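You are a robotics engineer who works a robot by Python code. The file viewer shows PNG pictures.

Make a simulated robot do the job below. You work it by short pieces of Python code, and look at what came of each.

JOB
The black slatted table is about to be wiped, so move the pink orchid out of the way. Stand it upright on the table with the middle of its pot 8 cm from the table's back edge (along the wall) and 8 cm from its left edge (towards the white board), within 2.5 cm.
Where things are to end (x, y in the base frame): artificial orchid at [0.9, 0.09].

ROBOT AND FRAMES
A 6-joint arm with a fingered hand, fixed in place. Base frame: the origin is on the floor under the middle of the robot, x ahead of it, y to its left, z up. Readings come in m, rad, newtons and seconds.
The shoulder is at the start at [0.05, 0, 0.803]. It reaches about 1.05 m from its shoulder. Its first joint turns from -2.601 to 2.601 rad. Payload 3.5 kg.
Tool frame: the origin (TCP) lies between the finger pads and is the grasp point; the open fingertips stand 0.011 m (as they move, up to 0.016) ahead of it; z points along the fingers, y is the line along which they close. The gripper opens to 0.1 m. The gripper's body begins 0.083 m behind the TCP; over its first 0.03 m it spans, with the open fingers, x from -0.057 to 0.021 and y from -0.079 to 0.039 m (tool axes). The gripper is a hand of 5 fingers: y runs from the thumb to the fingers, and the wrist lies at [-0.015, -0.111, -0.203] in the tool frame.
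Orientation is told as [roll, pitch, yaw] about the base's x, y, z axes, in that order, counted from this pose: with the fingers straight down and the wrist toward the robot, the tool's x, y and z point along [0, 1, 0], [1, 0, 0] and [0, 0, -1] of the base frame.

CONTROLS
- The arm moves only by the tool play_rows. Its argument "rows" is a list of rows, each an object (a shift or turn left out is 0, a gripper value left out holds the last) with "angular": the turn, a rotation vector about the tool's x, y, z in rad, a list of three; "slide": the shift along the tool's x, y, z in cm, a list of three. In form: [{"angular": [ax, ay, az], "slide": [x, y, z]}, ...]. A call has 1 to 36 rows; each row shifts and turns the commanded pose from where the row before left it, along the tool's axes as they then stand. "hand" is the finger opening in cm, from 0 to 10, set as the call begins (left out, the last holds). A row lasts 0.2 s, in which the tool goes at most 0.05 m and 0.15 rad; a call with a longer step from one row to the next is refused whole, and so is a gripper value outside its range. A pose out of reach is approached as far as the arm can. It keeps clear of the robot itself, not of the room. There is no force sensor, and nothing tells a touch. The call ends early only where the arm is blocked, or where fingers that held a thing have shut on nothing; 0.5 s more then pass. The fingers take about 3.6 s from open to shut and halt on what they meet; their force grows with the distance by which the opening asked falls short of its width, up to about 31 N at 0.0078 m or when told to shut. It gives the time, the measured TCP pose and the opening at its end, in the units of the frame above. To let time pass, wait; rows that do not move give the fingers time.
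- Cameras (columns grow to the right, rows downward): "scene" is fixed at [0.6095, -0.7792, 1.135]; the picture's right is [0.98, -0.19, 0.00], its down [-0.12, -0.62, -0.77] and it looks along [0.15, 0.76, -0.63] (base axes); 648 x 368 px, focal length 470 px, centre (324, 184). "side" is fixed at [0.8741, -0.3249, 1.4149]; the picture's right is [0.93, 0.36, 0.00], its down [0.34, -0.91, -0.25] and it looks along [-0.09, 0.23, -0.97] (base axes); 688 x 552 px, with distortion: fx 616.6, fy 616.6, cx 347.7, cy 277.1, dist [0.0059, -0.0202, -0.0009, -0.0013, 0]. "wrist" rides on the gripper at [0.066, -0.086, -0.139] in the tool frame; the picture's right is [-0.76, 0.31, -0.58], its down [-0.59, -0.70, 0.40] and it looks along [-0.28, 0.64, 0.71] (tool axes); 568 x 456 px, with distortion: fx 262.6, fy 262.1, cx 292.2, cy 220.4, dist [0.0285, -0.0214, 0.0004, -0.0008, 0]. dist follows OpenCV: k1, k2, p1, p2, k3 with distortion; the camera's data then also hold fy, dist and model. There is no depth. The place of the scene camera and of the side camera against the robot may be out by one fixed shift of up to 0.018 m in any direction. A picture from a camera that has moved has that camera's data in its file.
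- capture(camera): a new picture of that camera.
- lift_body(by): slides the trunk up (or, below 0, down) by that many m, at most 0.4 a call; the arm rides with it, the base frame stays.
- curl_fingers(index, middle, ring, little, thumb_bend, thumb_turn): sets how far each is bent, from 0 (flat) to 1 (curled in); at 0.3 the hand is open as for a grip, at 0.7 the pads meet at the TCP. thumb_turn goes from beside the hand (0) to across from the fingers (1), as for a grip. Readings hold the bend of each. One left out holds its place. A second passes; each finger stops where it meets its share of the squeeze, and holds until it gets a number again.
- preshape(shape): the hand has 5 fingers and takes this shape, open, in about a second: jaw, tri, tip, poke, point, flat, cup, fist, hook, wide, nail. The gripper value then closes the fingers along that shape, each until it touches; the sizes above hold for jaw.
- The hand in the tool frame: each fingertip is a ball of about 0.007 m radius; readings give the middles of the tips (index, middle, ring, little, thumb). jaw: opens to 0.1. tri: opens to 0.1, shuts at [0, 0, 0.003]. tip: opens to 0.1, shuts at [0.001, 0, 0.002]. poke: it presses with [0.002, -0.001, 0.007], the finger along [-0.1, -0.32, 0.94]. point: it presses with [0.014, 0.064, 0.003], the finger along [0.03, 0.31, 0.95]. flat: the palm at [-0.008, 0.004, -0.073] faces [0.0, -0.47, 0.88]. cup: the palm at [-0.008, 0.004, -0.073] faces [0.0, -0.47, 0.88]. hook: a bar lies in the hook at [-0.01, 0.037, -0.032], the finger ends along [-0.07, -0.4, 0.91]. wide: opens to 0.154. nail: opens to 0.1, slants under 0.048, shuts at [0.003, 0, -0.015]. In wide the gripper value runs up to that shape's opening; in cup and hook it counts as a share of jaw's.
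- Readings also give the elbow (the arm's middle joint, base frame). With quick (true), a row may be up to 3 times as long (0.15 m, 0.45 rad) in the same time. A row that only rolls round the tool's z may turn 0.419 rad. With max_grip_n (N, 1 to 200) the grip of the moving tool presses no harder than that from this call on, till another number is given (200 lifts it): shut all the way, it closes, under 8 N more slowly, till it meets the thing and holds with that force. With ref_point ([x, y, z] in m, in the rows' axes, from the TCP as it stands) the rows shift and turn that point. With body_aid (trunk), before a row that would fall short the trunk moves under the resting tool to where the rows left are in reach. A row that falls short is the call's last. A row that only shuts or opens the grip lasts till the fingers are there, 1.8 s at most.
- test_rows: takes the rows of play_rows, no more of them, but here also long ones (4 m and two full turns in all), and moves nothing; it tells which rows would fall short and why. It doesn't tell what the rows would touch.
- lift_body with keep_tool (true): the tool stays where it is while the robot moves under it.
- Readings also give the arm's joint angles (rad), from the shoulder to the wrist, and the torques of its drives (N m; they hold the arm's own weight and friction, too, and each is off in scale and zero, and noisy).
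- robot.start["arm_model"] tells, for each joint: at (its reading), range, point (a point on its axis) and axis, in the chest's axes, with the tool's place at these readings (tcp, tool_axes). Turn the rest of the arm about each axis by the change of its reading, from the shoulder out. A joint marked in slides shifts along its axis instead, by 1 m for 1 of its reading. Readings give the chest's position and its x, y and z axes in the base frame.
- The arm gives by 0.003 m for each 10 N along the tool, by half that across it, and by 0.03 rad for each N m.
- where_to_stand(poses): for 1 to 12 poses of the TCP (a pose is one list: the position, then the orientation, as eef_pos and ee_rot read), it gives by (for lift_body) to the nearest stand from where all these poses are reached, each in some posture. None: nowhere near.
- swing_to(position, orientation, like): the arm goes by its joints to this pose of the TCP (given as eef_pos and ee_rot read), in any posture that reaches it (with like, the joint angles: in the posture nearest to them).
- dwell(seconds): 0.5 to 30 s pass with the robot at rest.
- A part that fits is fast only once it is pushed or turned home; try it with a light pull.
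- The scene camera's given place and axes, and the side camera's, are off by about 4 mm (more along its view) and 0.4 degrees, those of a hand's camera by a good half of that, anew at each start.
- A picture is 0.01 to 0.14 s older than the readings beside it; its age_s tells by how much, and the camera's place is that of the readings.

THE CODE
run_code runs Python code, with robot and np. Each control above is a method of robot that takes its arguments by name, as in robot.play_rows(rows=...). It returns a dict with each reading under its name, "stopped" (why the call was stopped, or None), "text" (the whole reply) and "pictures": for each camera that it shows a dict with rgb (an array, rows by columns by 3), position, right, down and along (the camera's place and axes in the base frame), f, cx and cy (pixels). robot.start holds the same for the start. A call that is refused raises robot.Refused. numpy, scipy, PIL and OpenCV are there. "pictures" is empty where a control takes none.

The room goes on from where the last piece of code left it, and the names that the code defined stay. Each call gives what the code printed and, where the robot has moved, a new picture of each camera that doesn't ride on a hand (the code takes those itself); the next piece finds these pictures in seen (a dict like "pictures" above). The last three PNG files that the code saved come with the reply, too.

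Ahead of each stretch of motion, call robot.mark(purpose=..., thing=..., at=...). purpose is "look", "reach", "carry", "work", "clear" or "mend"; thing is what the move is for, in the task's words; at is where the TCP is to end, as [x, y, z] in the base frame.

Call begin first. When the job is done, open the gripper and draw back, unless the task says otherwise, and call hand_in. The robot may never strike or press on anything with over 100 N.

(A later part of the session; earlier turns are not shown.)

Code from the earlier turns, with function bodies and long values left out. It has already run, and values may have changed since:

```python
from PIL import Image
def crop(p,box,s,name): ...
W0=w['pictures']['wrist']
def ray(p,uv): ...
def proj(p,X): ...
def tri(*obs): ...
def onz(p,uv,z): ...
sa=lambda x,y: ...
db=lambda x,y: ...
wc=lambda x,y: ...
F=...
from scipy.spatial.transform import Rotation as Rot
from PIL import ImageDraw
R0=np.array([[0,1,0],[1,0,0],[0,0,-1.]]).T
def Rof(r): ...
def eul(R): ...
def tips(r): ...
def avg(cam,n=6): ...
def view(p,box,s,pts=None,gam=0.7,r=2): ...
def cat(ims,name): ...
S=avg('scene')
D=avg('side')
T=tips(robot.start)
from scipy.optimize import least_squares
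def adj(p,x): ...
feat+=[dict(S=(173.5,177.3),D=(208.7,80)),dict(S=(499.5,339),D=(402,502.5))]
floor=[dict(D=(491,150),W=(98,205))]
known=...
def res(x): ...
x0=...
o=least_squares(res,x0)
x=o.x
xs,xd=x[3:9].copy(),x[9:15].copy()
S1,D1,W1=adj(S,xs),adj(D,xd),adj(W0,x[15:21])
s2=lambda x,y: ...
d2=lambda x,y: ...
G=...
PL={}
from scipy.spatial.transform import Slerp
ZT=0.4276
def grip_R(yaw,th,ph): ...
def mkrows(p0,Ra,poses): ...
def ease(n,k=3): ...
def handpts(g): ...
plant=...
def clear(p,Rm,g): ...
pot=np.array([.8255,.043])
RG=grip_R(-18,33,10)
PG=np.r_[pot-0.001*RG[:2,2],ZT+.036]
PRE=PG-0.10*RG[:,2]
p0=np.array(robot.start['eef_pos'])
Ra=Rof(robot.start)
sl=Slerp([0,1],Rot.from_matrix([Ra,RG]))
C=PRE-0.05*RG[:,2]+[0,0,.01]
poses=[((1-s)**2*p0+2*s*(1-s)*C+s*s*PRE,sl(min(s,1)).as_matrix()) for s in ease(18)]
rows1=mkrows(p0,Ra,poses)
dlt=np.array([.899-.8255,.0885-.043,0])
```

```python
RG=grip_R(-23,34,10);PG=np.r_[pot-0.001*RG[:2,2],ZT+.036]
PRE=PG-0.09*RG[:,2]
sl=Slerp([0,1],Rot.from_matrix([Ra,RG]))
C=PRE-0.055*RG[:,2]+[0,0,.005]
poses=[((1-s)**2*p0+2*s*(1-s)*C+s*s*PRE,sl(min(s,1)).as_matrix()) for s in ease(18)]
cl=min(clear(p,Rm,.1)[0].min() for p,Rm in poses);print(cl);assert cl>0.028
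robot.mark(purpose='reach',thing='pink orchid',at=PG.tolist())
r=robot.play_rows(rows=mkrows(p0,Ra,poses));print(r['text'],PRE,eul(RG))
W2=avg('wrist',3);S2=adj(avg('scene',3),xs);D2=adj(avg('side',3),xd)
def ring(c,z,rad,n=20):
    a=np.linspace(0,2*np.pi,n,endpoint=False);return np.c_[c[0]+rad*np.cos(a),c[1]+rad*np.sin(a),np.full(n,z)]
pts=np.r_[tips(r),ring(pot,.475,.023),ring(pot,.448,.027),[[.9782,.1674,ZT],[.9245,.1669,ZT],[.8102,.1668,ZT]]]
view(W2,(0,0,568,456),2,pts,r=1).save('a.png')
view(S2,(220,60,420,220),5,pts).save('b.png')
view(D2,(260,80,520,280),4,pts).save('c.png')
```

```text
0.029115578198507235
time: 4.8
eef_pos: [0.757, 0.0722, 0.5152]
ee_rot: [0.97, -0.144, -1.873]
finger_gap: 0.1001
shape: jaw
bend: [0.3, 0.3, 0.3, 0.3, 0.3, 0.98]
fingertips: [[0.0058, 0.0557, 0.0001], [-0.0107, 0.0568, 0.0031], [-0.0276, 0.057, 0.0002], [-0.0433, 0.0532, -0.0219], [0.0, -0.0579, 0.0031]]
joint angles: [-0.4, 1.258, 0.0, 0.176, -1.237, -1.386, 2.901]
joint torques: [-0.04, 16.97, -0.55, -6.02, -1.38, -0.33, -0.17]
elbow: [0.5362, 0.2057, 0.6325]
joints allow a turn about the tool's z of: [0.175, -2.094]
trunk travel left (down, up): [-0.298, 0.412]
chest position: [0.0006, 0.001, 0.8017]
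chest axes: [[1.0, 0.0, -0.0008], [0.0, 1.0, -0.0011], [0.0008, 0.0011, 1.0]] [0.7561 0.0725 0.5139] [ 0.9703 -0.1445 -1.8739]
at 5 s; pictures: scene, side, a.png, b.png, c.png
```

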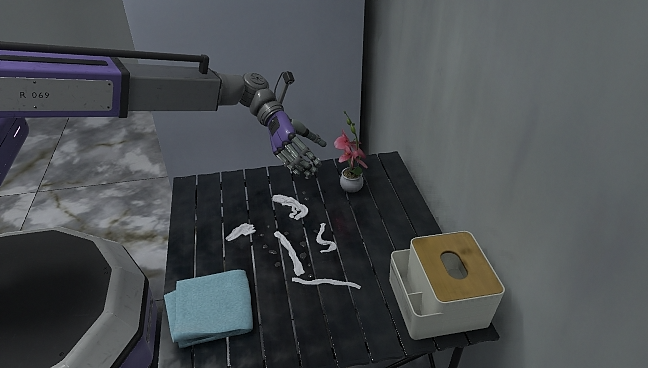

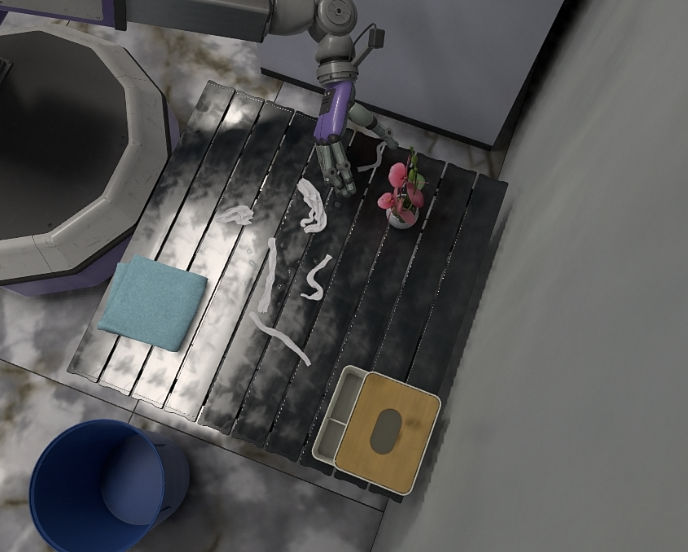

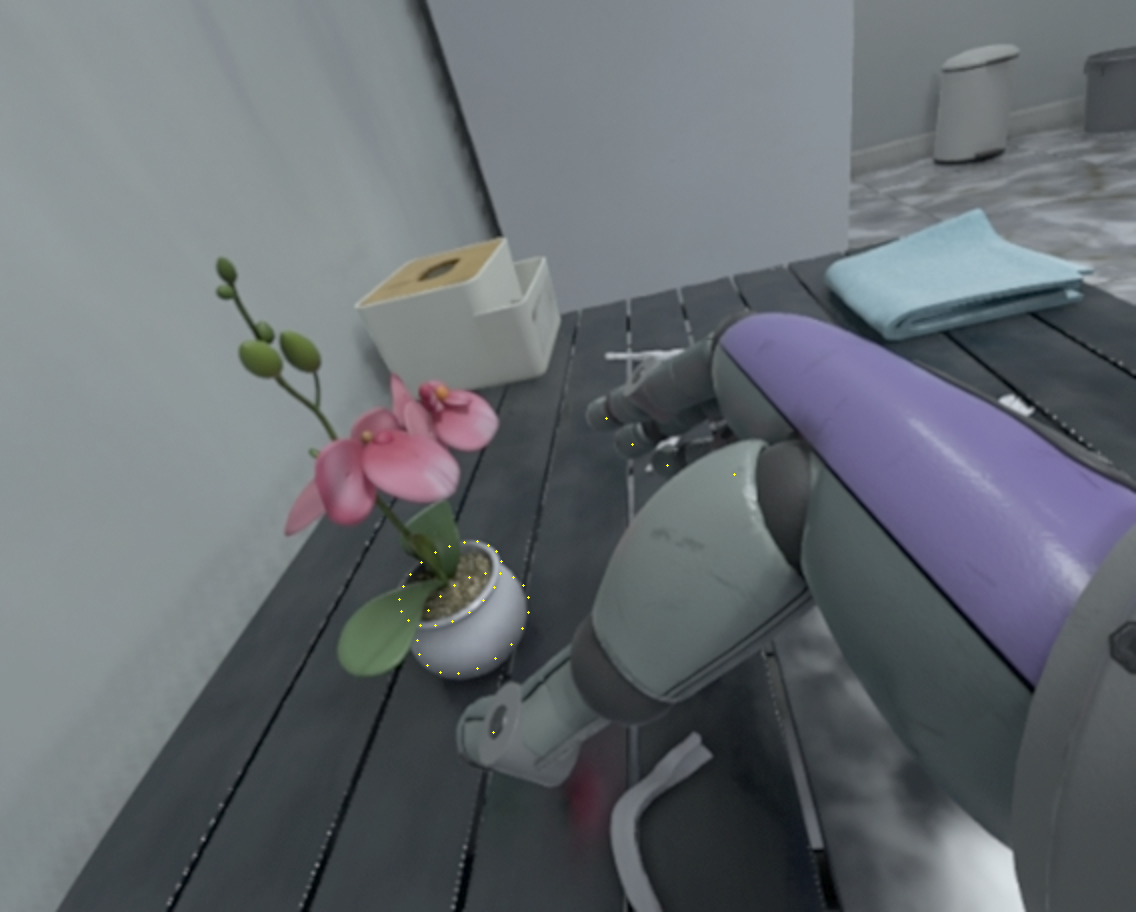

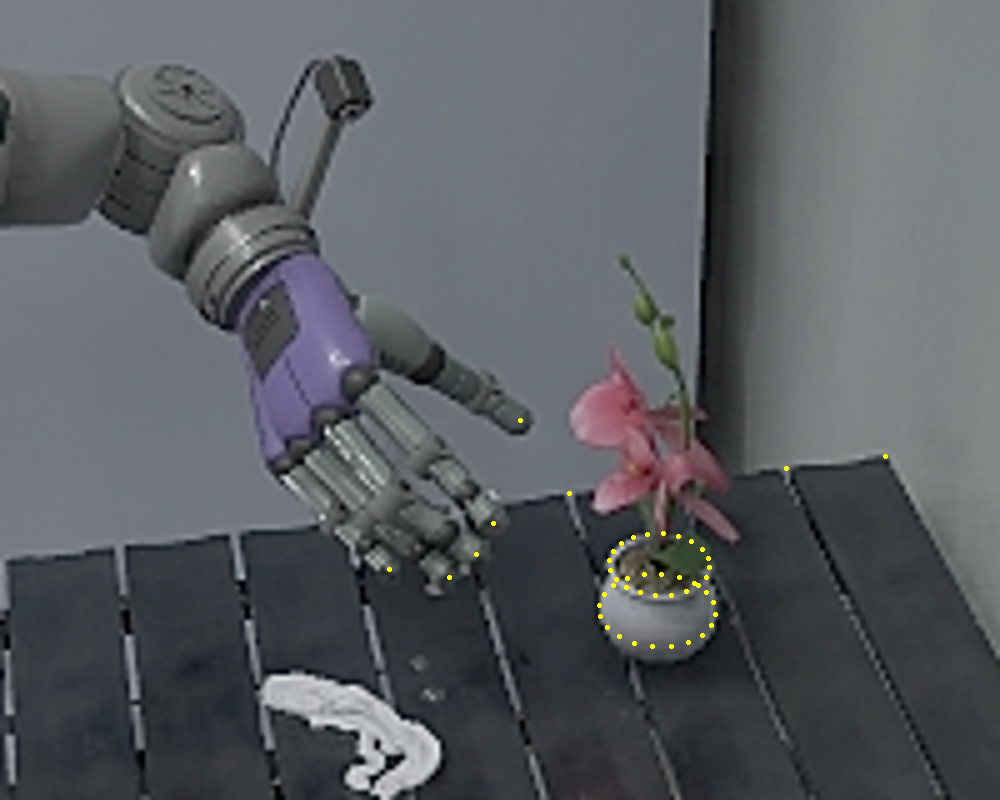

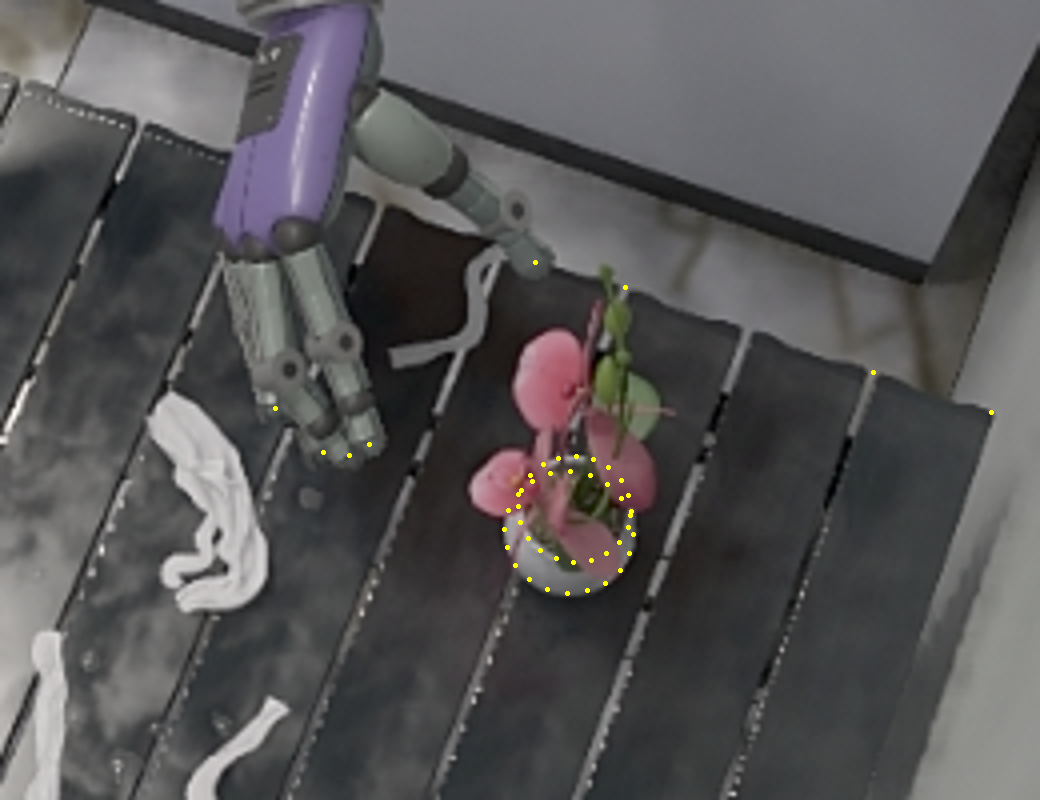

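```python
am=robot.start['arm_model']
def fk(q):
    p=np.array(am['tcp']);Rm=np.array(am['tool_axes']).T
    for i in range(6,-1,-1):
        d=q[i]-am['at'][i];a=np.array(am['axis'][i]);c=np.array(am['point'][i])
        if am['slides'][i]:p=p+a*d
        else:
            M=Rot.from_rotvec(a*d).as_matrix();p=c+M@(p-c);Rm=M@Rm
    return p+np.array(r['chest position']),Rm
def ik(p,Rm):
    f=lambda q:np.r_[fk(q)[0]-p,Rot.from_matrix(fk(q)[1].T@Rm).as_rotvec(),q[2]]
    return least_squares(f,r['joint angles']).x
way=[PRE,PG,PG+[0,0,.03],PG+dlt+[0,0,.03],PG+dlt,PRE+dlt,PG+dlt-.16*RG[:,2]]
for p in way:print(ik(p,RG))
print(robot.test_rows(rows=mkrows(PRE,RG,[(p,RG) for p in way[1:]]))['text'])
print('table',tri((W2,wc(703,743)),(D1,db(50,268)),(S1,sa(48,665))))
print('leaf',tri((W2,wc(375,635)),(D1,db(410,335))))
print('fl2',tri((W2,wc(497,425)),(D1,d2(632,645))),'p1',tri((W2,wc(450,490)),(D1,d2(733,370))))
cat([view(W2,(160,230,280,360),7,pts)],'a.png')
```

```text
[-0.4008  1.2557  0.      0.1773 -1.2408 -1.3877  2.9049]
[-0.3216  1.2127 -0.      0.2449 -1.2711 -1.3033  2.9231]
[-0.3217  1.252   0.      0.2349 -1.261  -1.3152  2.8842]
[-0.3478  1.2852  0.      0.3155 -1.2475 -1.3492  2.8598]
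[-0.3478  1.2494  0.      0.3245 -1.2553 -1.3379  2.8947]
[-0.4194  1.2915  0.      0.2592 -1.2306 -1.4162  2.8766]
[-0.4826  1.3307  0.      0.2122 -1.2125 -1.4871  2.8606]
every row is in reach
fingertips at the last pose, as now bent (base frame): [[0.763, 0.087, 0.567], [0.755, 0.085, 0.551], [0.743, 0.088, 0.539], [0.719, 0.099, 0.538], [0.795, 0.194, 0.544]]
table (array([0.7273, 0.0968, 0.4325]), [0.001, 0.0004, 0.0007])
leaf (array([0.8331, 0.085 , 0.4975]), [0.0004, 0.0004])
fl2 (array([0.79  , 0.0121, 0.5301]), [0.0006, 0.0006]) p1 (array([0.792 , 0.0593, 0.5362]), [0.0033, 0.0033])
at 5 s; pictures: scene, side, a.png
```

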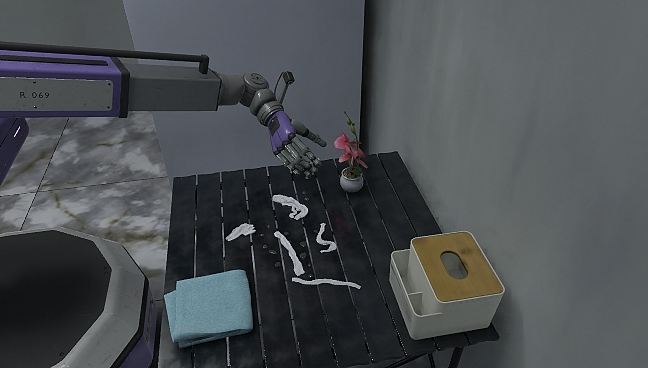

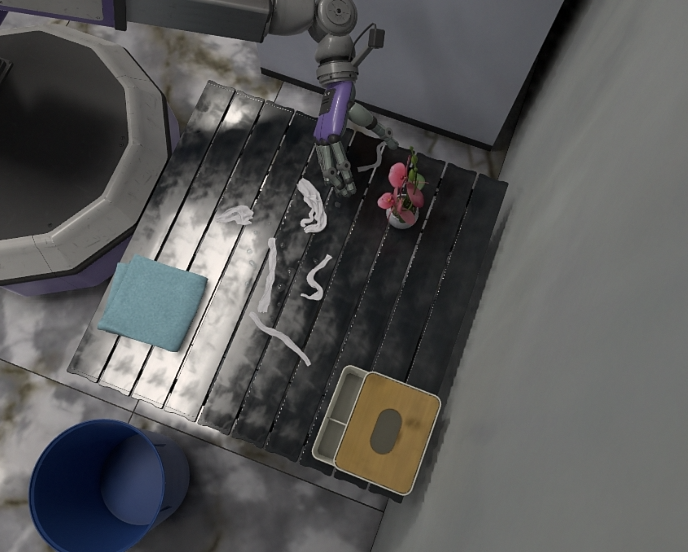

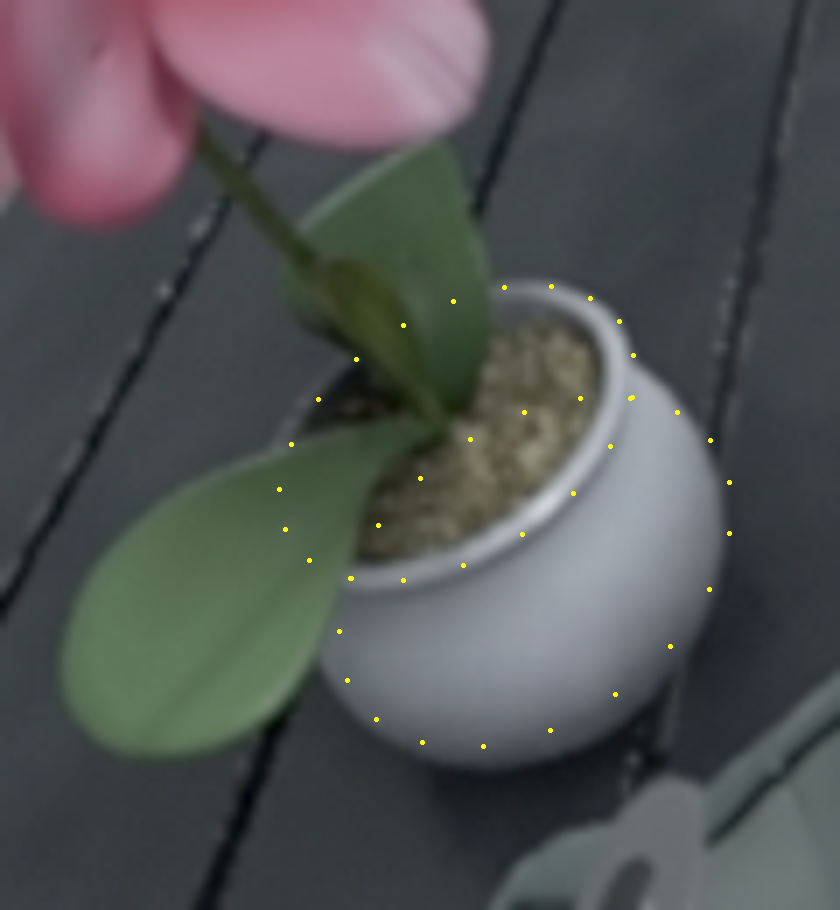

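```python
PG=np.r_[.8252,.0437,ZT+.0355]
poses=[(PRE+(PG-PRE)*s,RG) for s in ease(9)]
r=robot.play_rows(rows=mkrows(PRE,RG,poses),hand=8.2,max_grip_n=12);print(r['text'],PG)
def look(c):
    global W2,S2,D2
    W2=avg('wrist',2);S2=adj(avg('scene',3),xs);D2=adj(avg('side',3),xd)
    pts=np.r_[tips(r),ring(c,.475+c[2],.023),ring(c,.448+c[2],.027)]
    view(W2,(100,20,450,420),3,pts,r=1).save('a.png')
    view(S2,(280,85,420,215),7,pts,r=1).save('b.png')
    view(D2,(340,110,520,260),6,pts,r=1).save('c.png')
    print(tips(r)-[c[0],c[1],ZT])
look(np.r_[pot,0])
```

```text
time: 6.9
eef_pos: [0.8251, 0.0421, 0.4636]
ee_rot: [0.967, -0.146, -1.874]
finger_gap: 0.0769
shape: jaw
bend: [0.39, 0.37, 0.37, 0.37, 0.36, 0.99]
fingertips: [[0.0065, 0.047, 0.0018], [-0.011, 0.0473, 0.0051], [-0.0275, 0.0494, 0.001], [-0.0433, 0.0479, -0.0183], [-0.0007, -0.049, 0.0027]]
joint angles: [-0.321, 1.215, 0.0, 0.243, -1.269, -1.302, 2.92]
joint torques: [-0.12, 18.22, -0.57, -7.77, -1.4, -0.3, -0.08]
elbow: [0.6045, 0.1815, 0.5843]
joints allow a turn about the tool's z of: [0.175, -1.92]
trunk travel left (down, up): [-0.298, 0.412]
chest position: [0.0008, 0.0009, 0.8017]
chest axes: [[1.0, 0.0, -0.001], [0.0, 1.0, -0.0011], [0.001, 0.0011, 1.0]] [0.8252 0.0437 0.4631]
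[[-0.0092 -0.0462  0.0471]
 [-0.0168 -0.0466  0.0311]
 [-0.0301 -0.0464  0.0202]
 [-0.0535 -0.0378  0.018 ]
 [ 0.0157  0.0445  0.0268]]
at 7 s; pictures: scene, side, a.png, b.png, c.png
```

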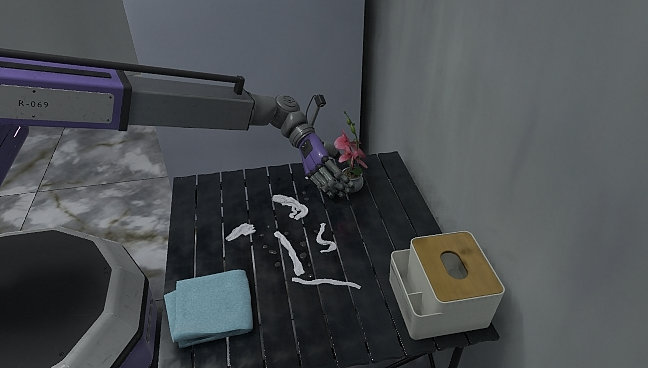

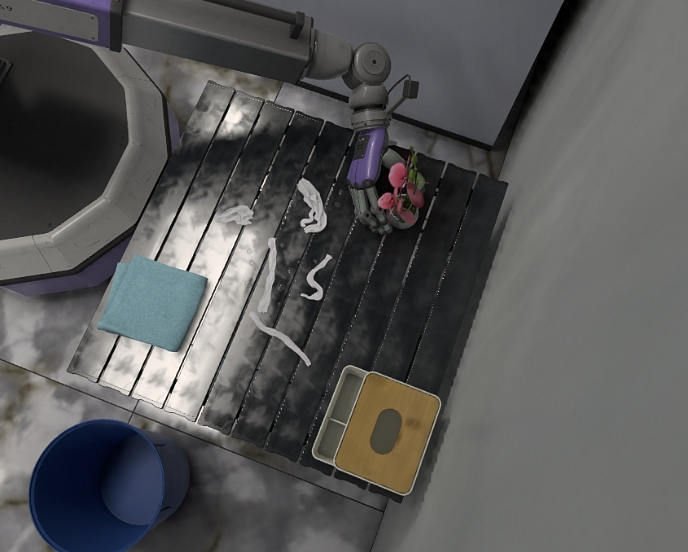

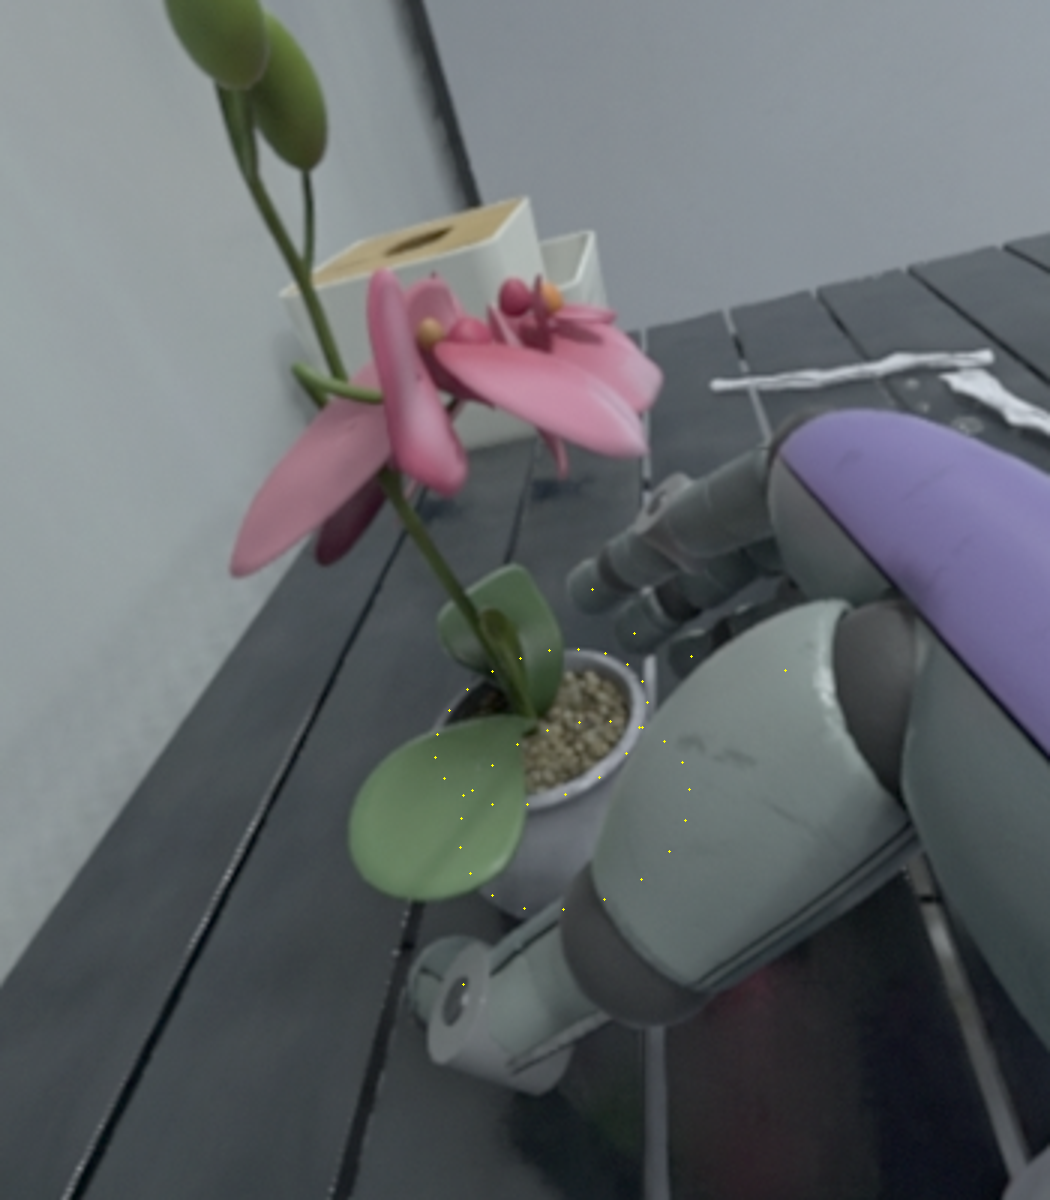

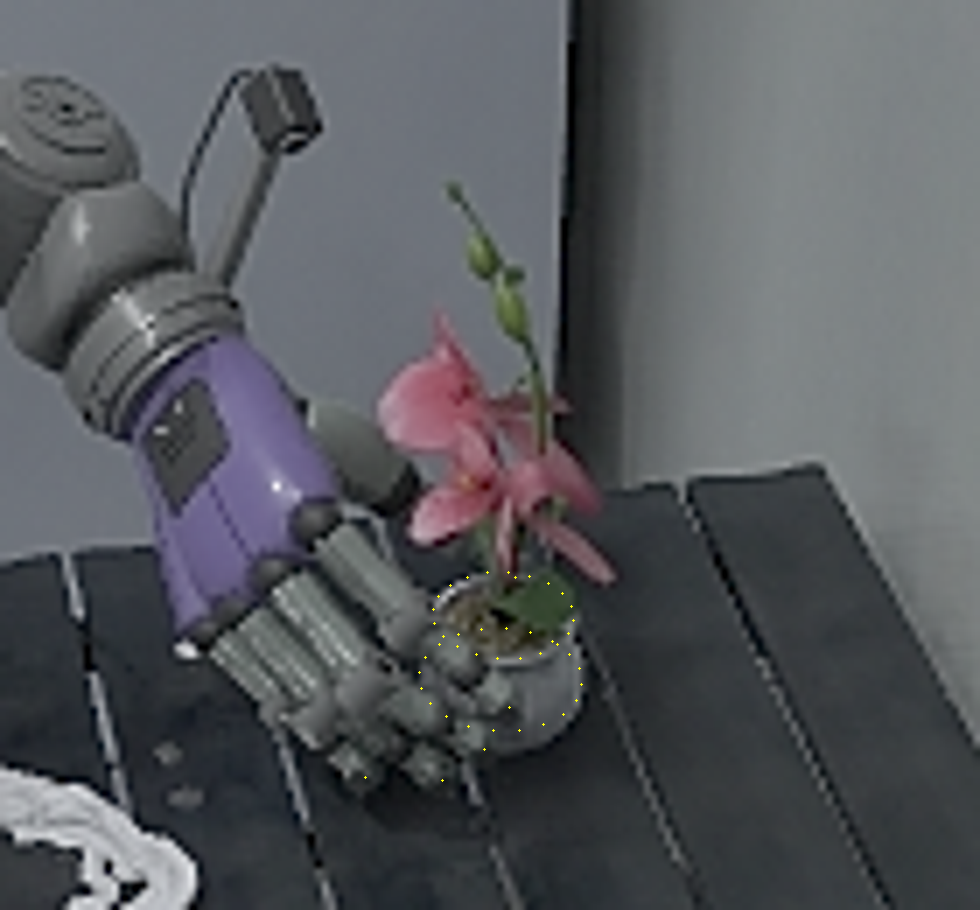

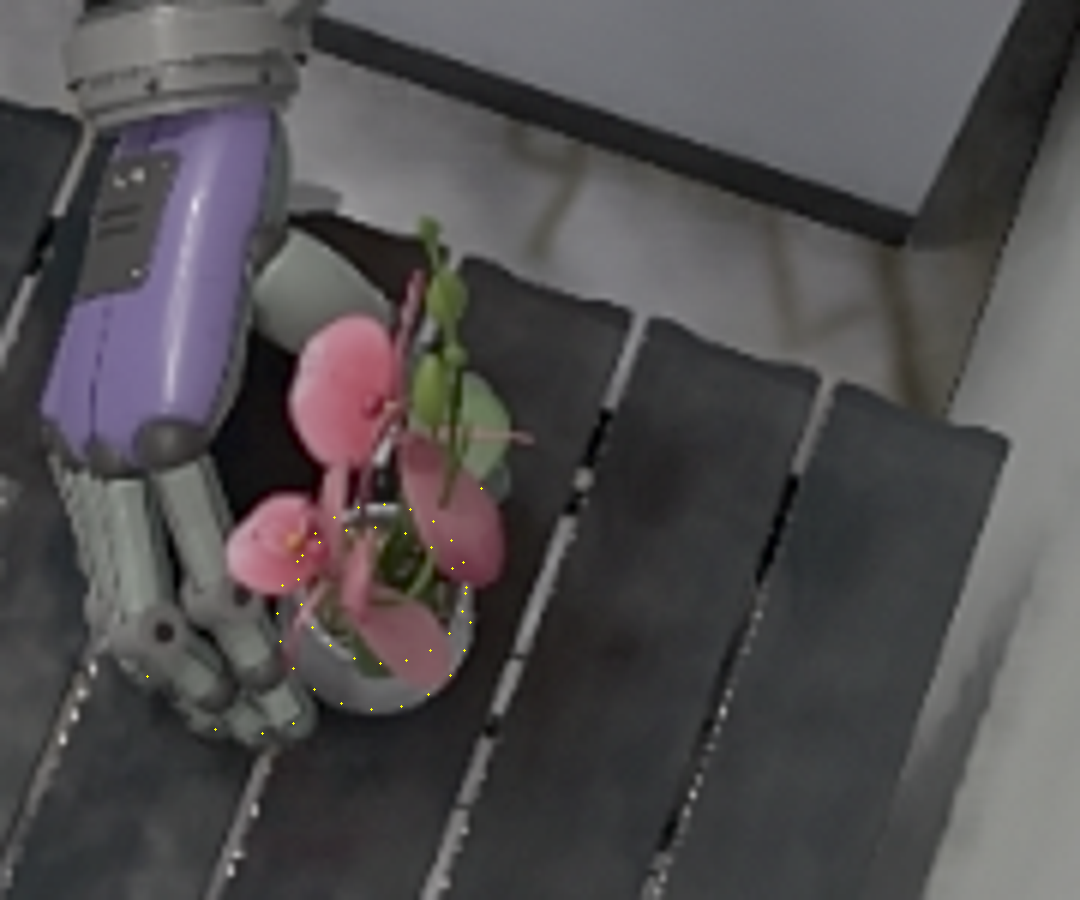

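```python
Wb=W2
PG2=PG+[0,0.0005,-.0015]
Z=dict(slide=[0,0,0],angular=[0,0,0])
r=robot.play_rows(rows=mkrows(PG,RG,[(PG2,RG)])+[Z]*7,hand=3.4,max_grip_n=12);print(r['text'])
look(np.r_[pot,0])
```

```text
time: 8.7
eef_pos: [0.8248, 0.0444, 0.4629]
ee_rot: [0.967, -0.146, -1.874]
finger_gap: 0.0385
shape: jaw
bend: [0.56, 0.55, 0.6, 0.61, 0.51, 1.0]
fingertips: [[0.0058, 0.0244, 0.0039], [-0.0105, 0.0254, 0.004], [-0.0282, 0.02, -0.0003], [-0.0431, 0.0193, -0.0112], [0.0009, -0.0349, 0.0043]]
joint angles: [-0.321, 1.213, 0.0, 0.244, -1.269, -1.3, 2.922]
joint torques: [-0.16, 17.6, -0.57, -7.02, -1.22, -0.16, -0.17]
elbow: [0.6038, 0.1838, 0.5835]
joints allow a turn about the tool's z of: [0.175, -1.92]
trunk travel left (down, up): [-0.298, 0.412]
chest position: [0.0007, 0.0009, 0.8017]
chest axes: [[1.0, 0.0, -0.0008], [0.0, 1.0, -0.001], [0.0008, 0.001, 1.0]]
[[-0.0016 -0.0232  0.0414]
 [-0.0112 -0.0233  0.0282]
 [-0.0231 -0.0158  0.0154]
 [-0.0398 -0.0108  0.0093]
 [ 0.0134  0.0329  0.0285]]
at 9 s; pictures: scene, side, a.png, b.png, c.png
```

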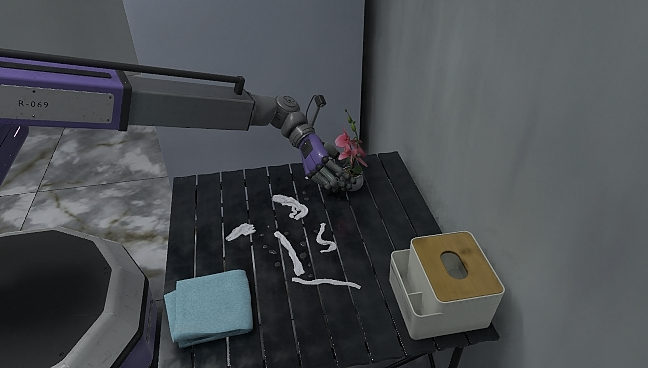

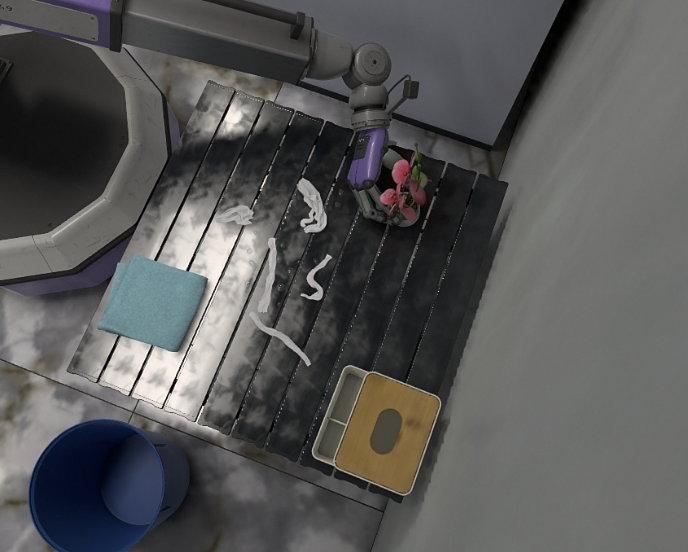

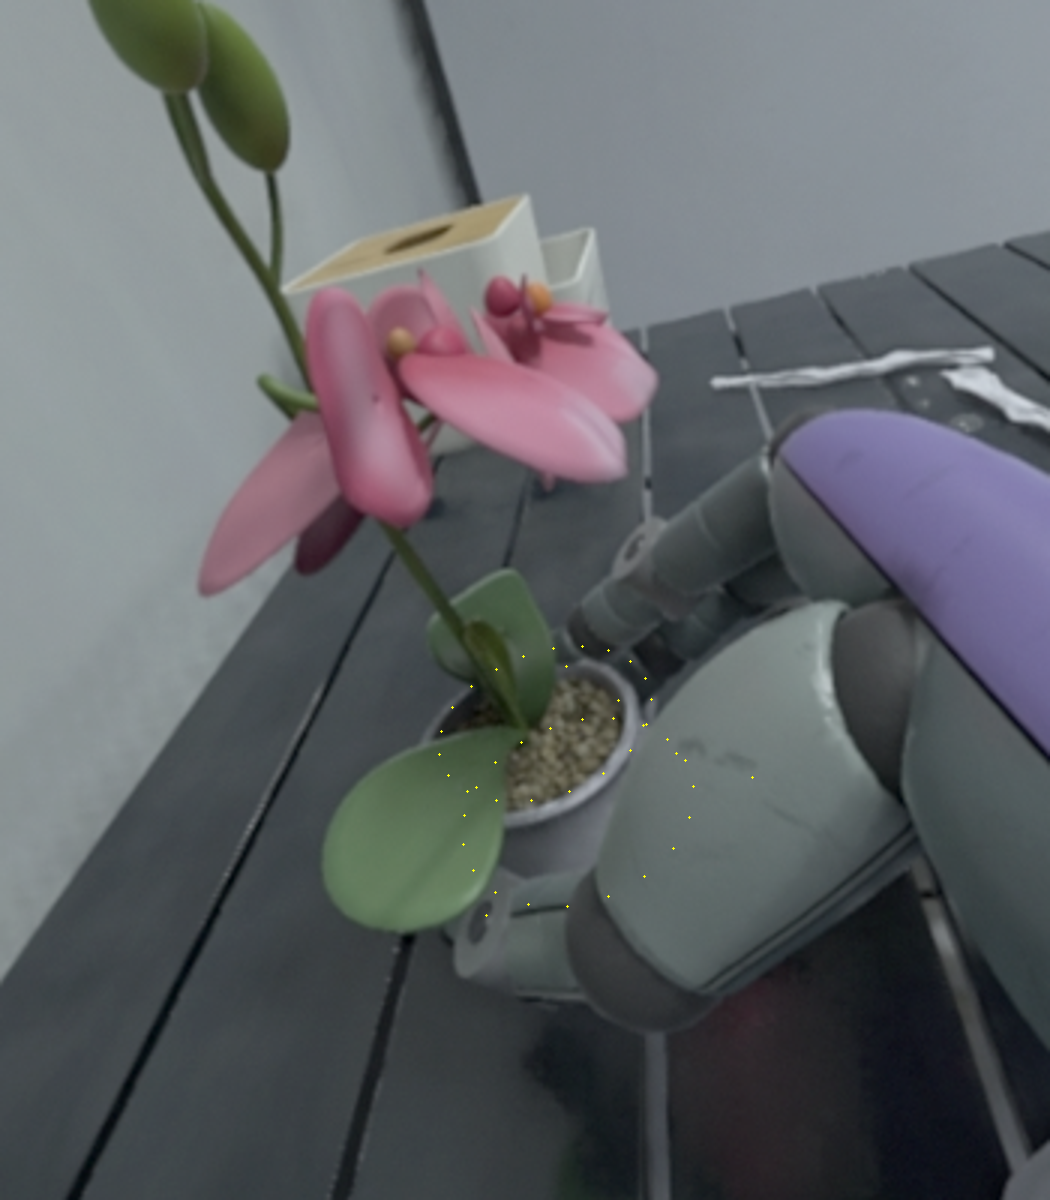

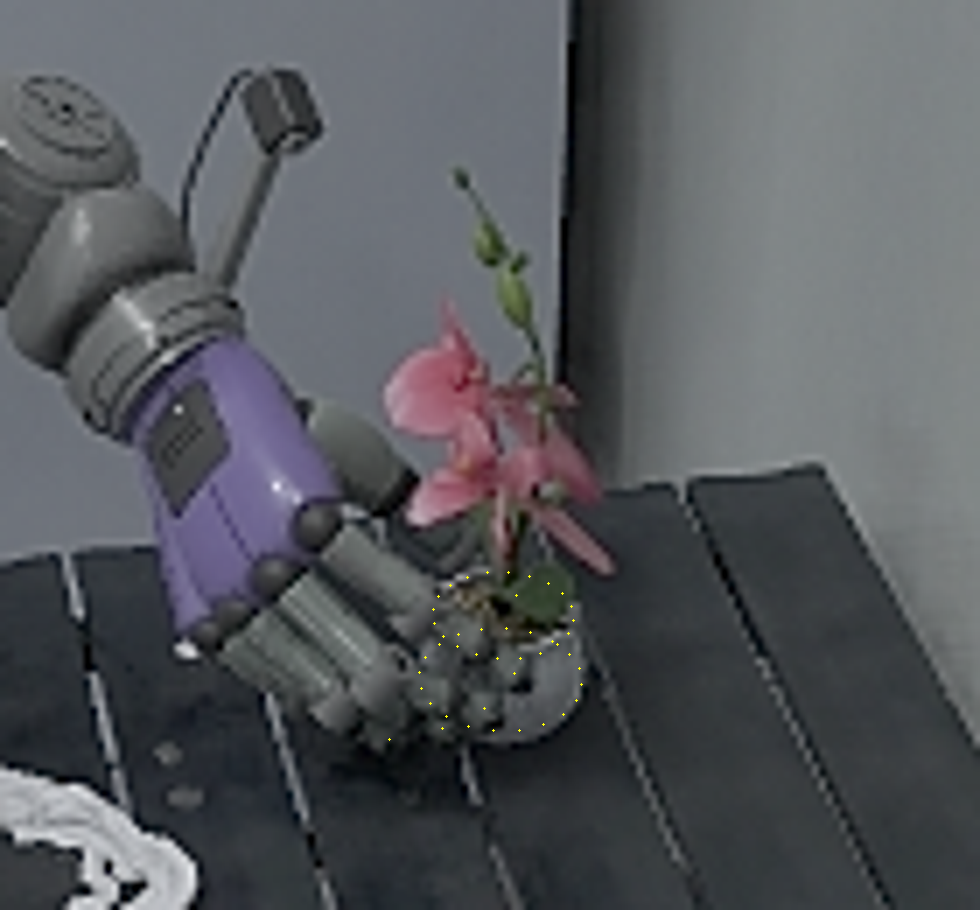

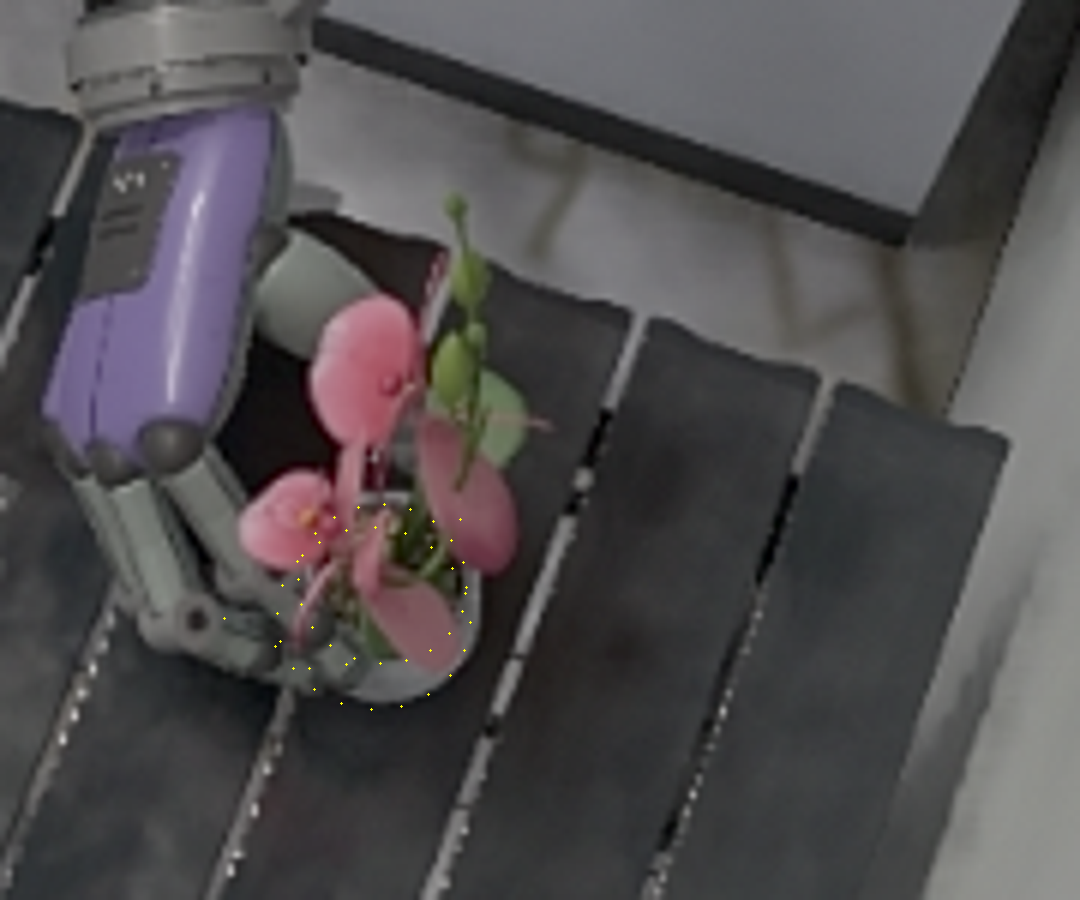

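```python
Wg=W2
TG=np.array([.8995,.0885])
PT=PG2+np.r_[TG-(pot+[.002,.004]),0]
robot.mark(purpose='carry',thing='pink orchid',at=PT.tolist())
PU=PG2+[0.002,0.001,.025]
r=robot.play_rows(rows=mkrows(PG2,RG,[(PG2+(PU-PG2)*s,RG) for s in ease(4,2)]));print(r['text'])
look(np.r_[pot+[.004,.005],.025])
```

```text
time: 10.0
eef_pos: [0.8268, 0.0437, 0.487]
ee_rot: [0.967, -0.146, -1.874]
finger_gap: 0.0371
shape: jaw
bend: [0.56, 0.55, 0.6, 0.61, 0.51, 1.0]
fingertips: [[0.0061, 0.0223, 0.004], [-0.0105, 0.0254, 0.004], [-0.0282, 0.02, -0.0003], [-0.0431, 0.0193, -0.0112], [0.0002, -0.0355, 0.004]]
joint angles: [-0.321, 1.246, 0.0, 0.237, -1.26, -1.311, 2.889]
joint torques: [-0.66, 18.37, -0.56, -7.62, -1.58, -0.35, -0.08]
elbow: [0.6074, 0.182, 0.6075]
joints allow a turn about the tool's z of: [0.175, -2.094]
trunk travel left (down, up): [-0.298, 0.412]
chest position: [0.0008, 0.001, 0.8017]
chest axes: [[1.0, 0.0, -0.001], [0.0, 1.0, -0.0011], [0.001, 0.0011, 1.0]]
[[-0.0027 -0.027   0.0654]
 [-0.0132 -0.029   0.0523]
 [-0.0251 -0.0215  0.0395]
 [-0.0418 -0.0165  0.0334]
 [ 0.0109  0.0279  0.0522]]
at 10 s; pictures: scene, side, a.png, b.png, c.png
```

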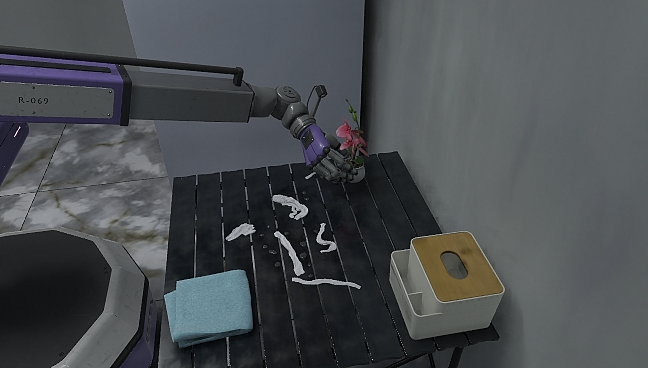

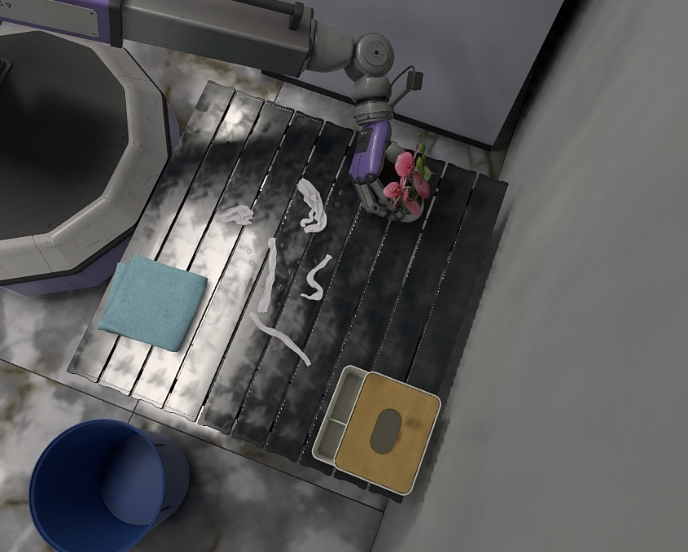

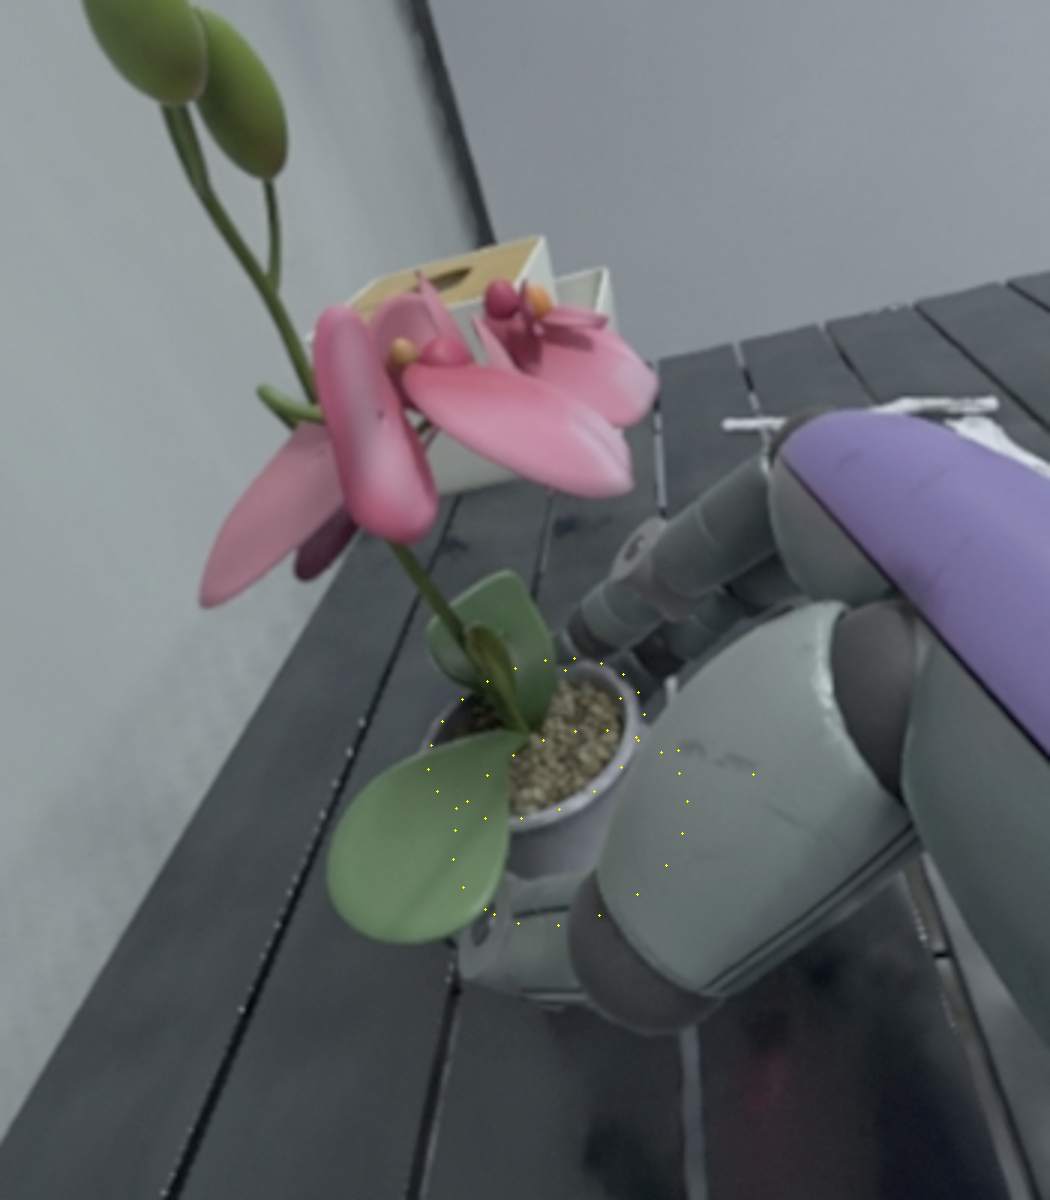

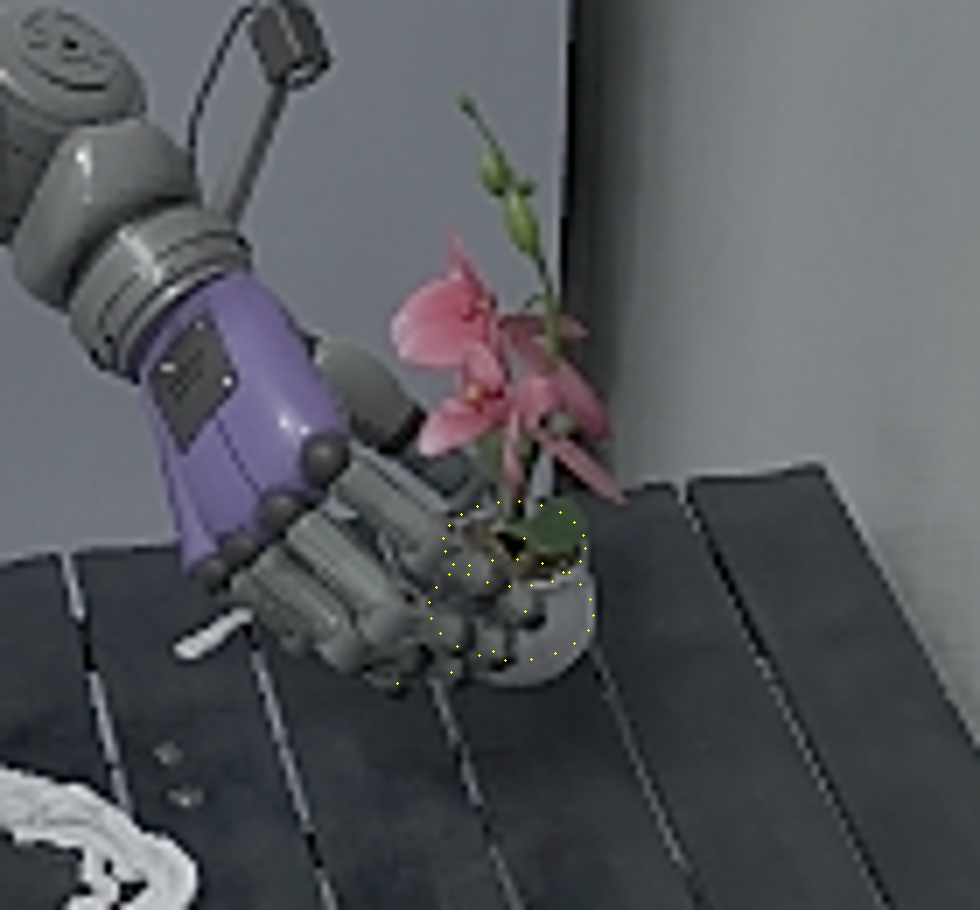

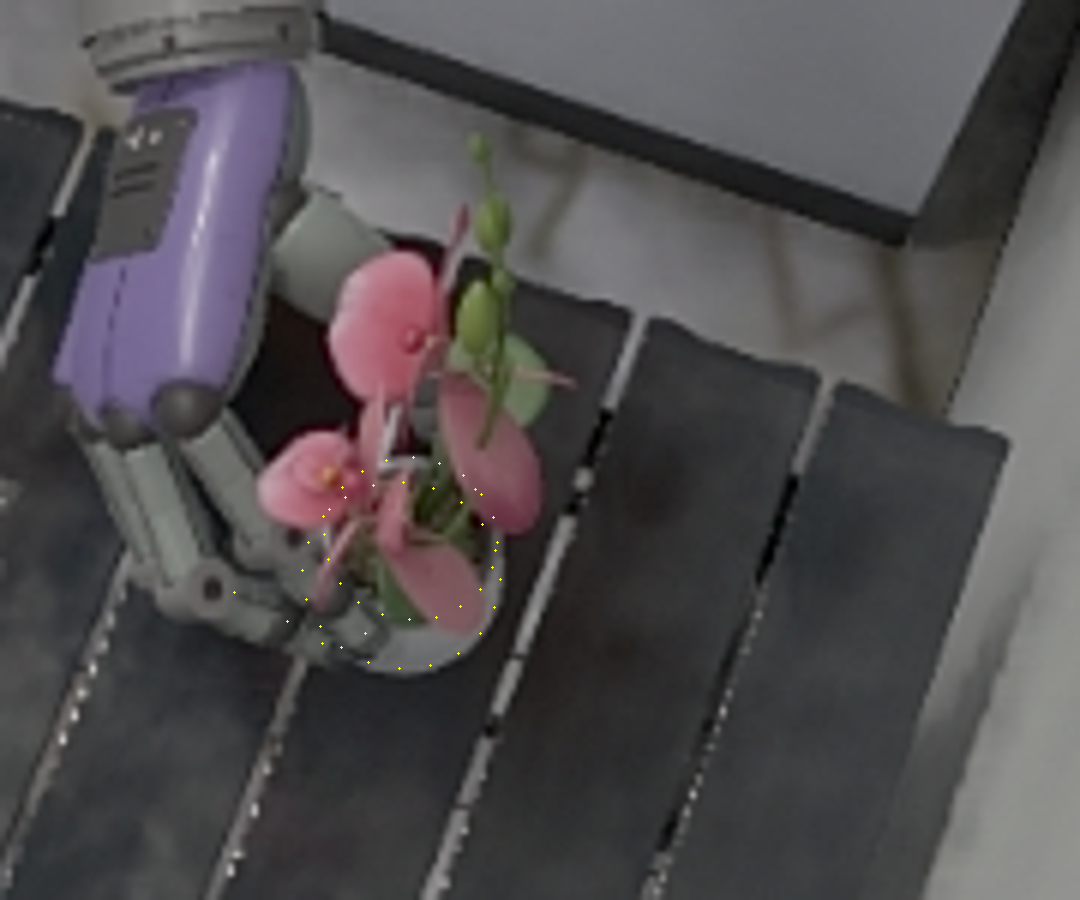

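```python
top,e=tri((S2,(280+466/7,85+103/7)),(D2,(340+479/6,110+146/6)))
pc=np.array([.8303,.0475,.4715])
v0=PL['top']-np.r_[pot,.448];v1=top-pc
rv=np.cross(v1/np.linalg.norm(v1),v0/np.linalg.norm(v0));rv[2]=0
print(top,e,np.degrees(rv));assert np.linalg.norm(rv)<.07
M=Rot.from_rotvec(rv).as_matrix();RT=M@RG
PT=np.r_[TG,.4470]+M@(np.array(r['eef_pos'])-pc);print(PT,ik(PT,RT))
sl=Slerp([0,1],Rot.from_matrix([RG,RT]))
C1=PU+[.02,.012,.008];C2=PT+[0,0,.038];E=PT+[0,0,.006]
poses=[((1-s)**3*PU+3*s*(1-s)**2*C1+3*s*s*(1-s)*C2+s**3*E,sl(min(s,1)).as_matrix()) for s in ease(10)]
poses+=[(PT+[0,0,h],RT) for h in(.0035,.0015,0)]
rows=mkrows(PU,RG,poses)
t=robot.test_rows(rows=rows)['text'];print(t);assert 'every row is in reach' in t
robot.mark(purpose='carry',thing='pink orchid',at=PT.tolist())
r=robot.play_rows(rows=rows);print(r['text'])
look(np.r_[TG,0])
```

```text
[0.8179 0.0882 0.6402] [0.0005, 0.0005] [ 2.3697 -0.3979  0.    ]
[0.8959 0.0841 0.4623] [-0.3387  1.2528 -0.      0.3175 -1.2258 -1.3134  2.9046]
every row is in reach
fingertips at the last pose, as now bent (base frame): [[0.895, 0.06, 0.468], [0.885, 0.059, 0.454], [0.874, 0.067, 0.442], [0.857, 0.073, 0.436], [0.909, 0.115, 0.457]]
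time: 12.9
eef_pos: [0.8964, 0.0826, 0.4637]
ee_rot: [0.96, -0.1, -1.87]
finger_gap: 0.0371
shape: jaw
bend: [0.56, 0.55, 0.6, 0.61, 0.51, 1.0]
fingertips: [[0.0061, 0.0223, 0.004], [-0.0105, 0.0254, 0.004], [-0.0282, 0.02, -0.0003], [-0.0431, 0.0193, -0.0112], [0.0002, -0.0355, 0.004]]
joint angles: [-0.339, 1.257, 0.0, 0.314, -1.22, -1.309, 2.899]
joint torques: [0.09, 21.04, -0.51, -6.95, -1.63, -0.22, -0.13]
elbow: [0.6727, 0.2181, 0.5899]
joints allow a turn about the tool's z of: [0.175, -2.094]
trunk travel left (down, up): [-0.298, 0.412]
chest position: [0.001, 0.001, 0.8017]
chest axes: [[1.0, 0.0, -0.0012], [0.0, 1.0, -0.0012], [0.0012, 0.0012, 1.0]]
[[-0.0031 -0.0288  0.041 ]
 [-0.0135 -0.0303  0.0278]
 [-0.0253 -0.0223  0.0153]
 [-0.042  -0.017   0.0093]
 [ 0.0105  0.0267  0.0304]]
at 13 s; pictures: scene, side, a.png, b.png, c.png
```

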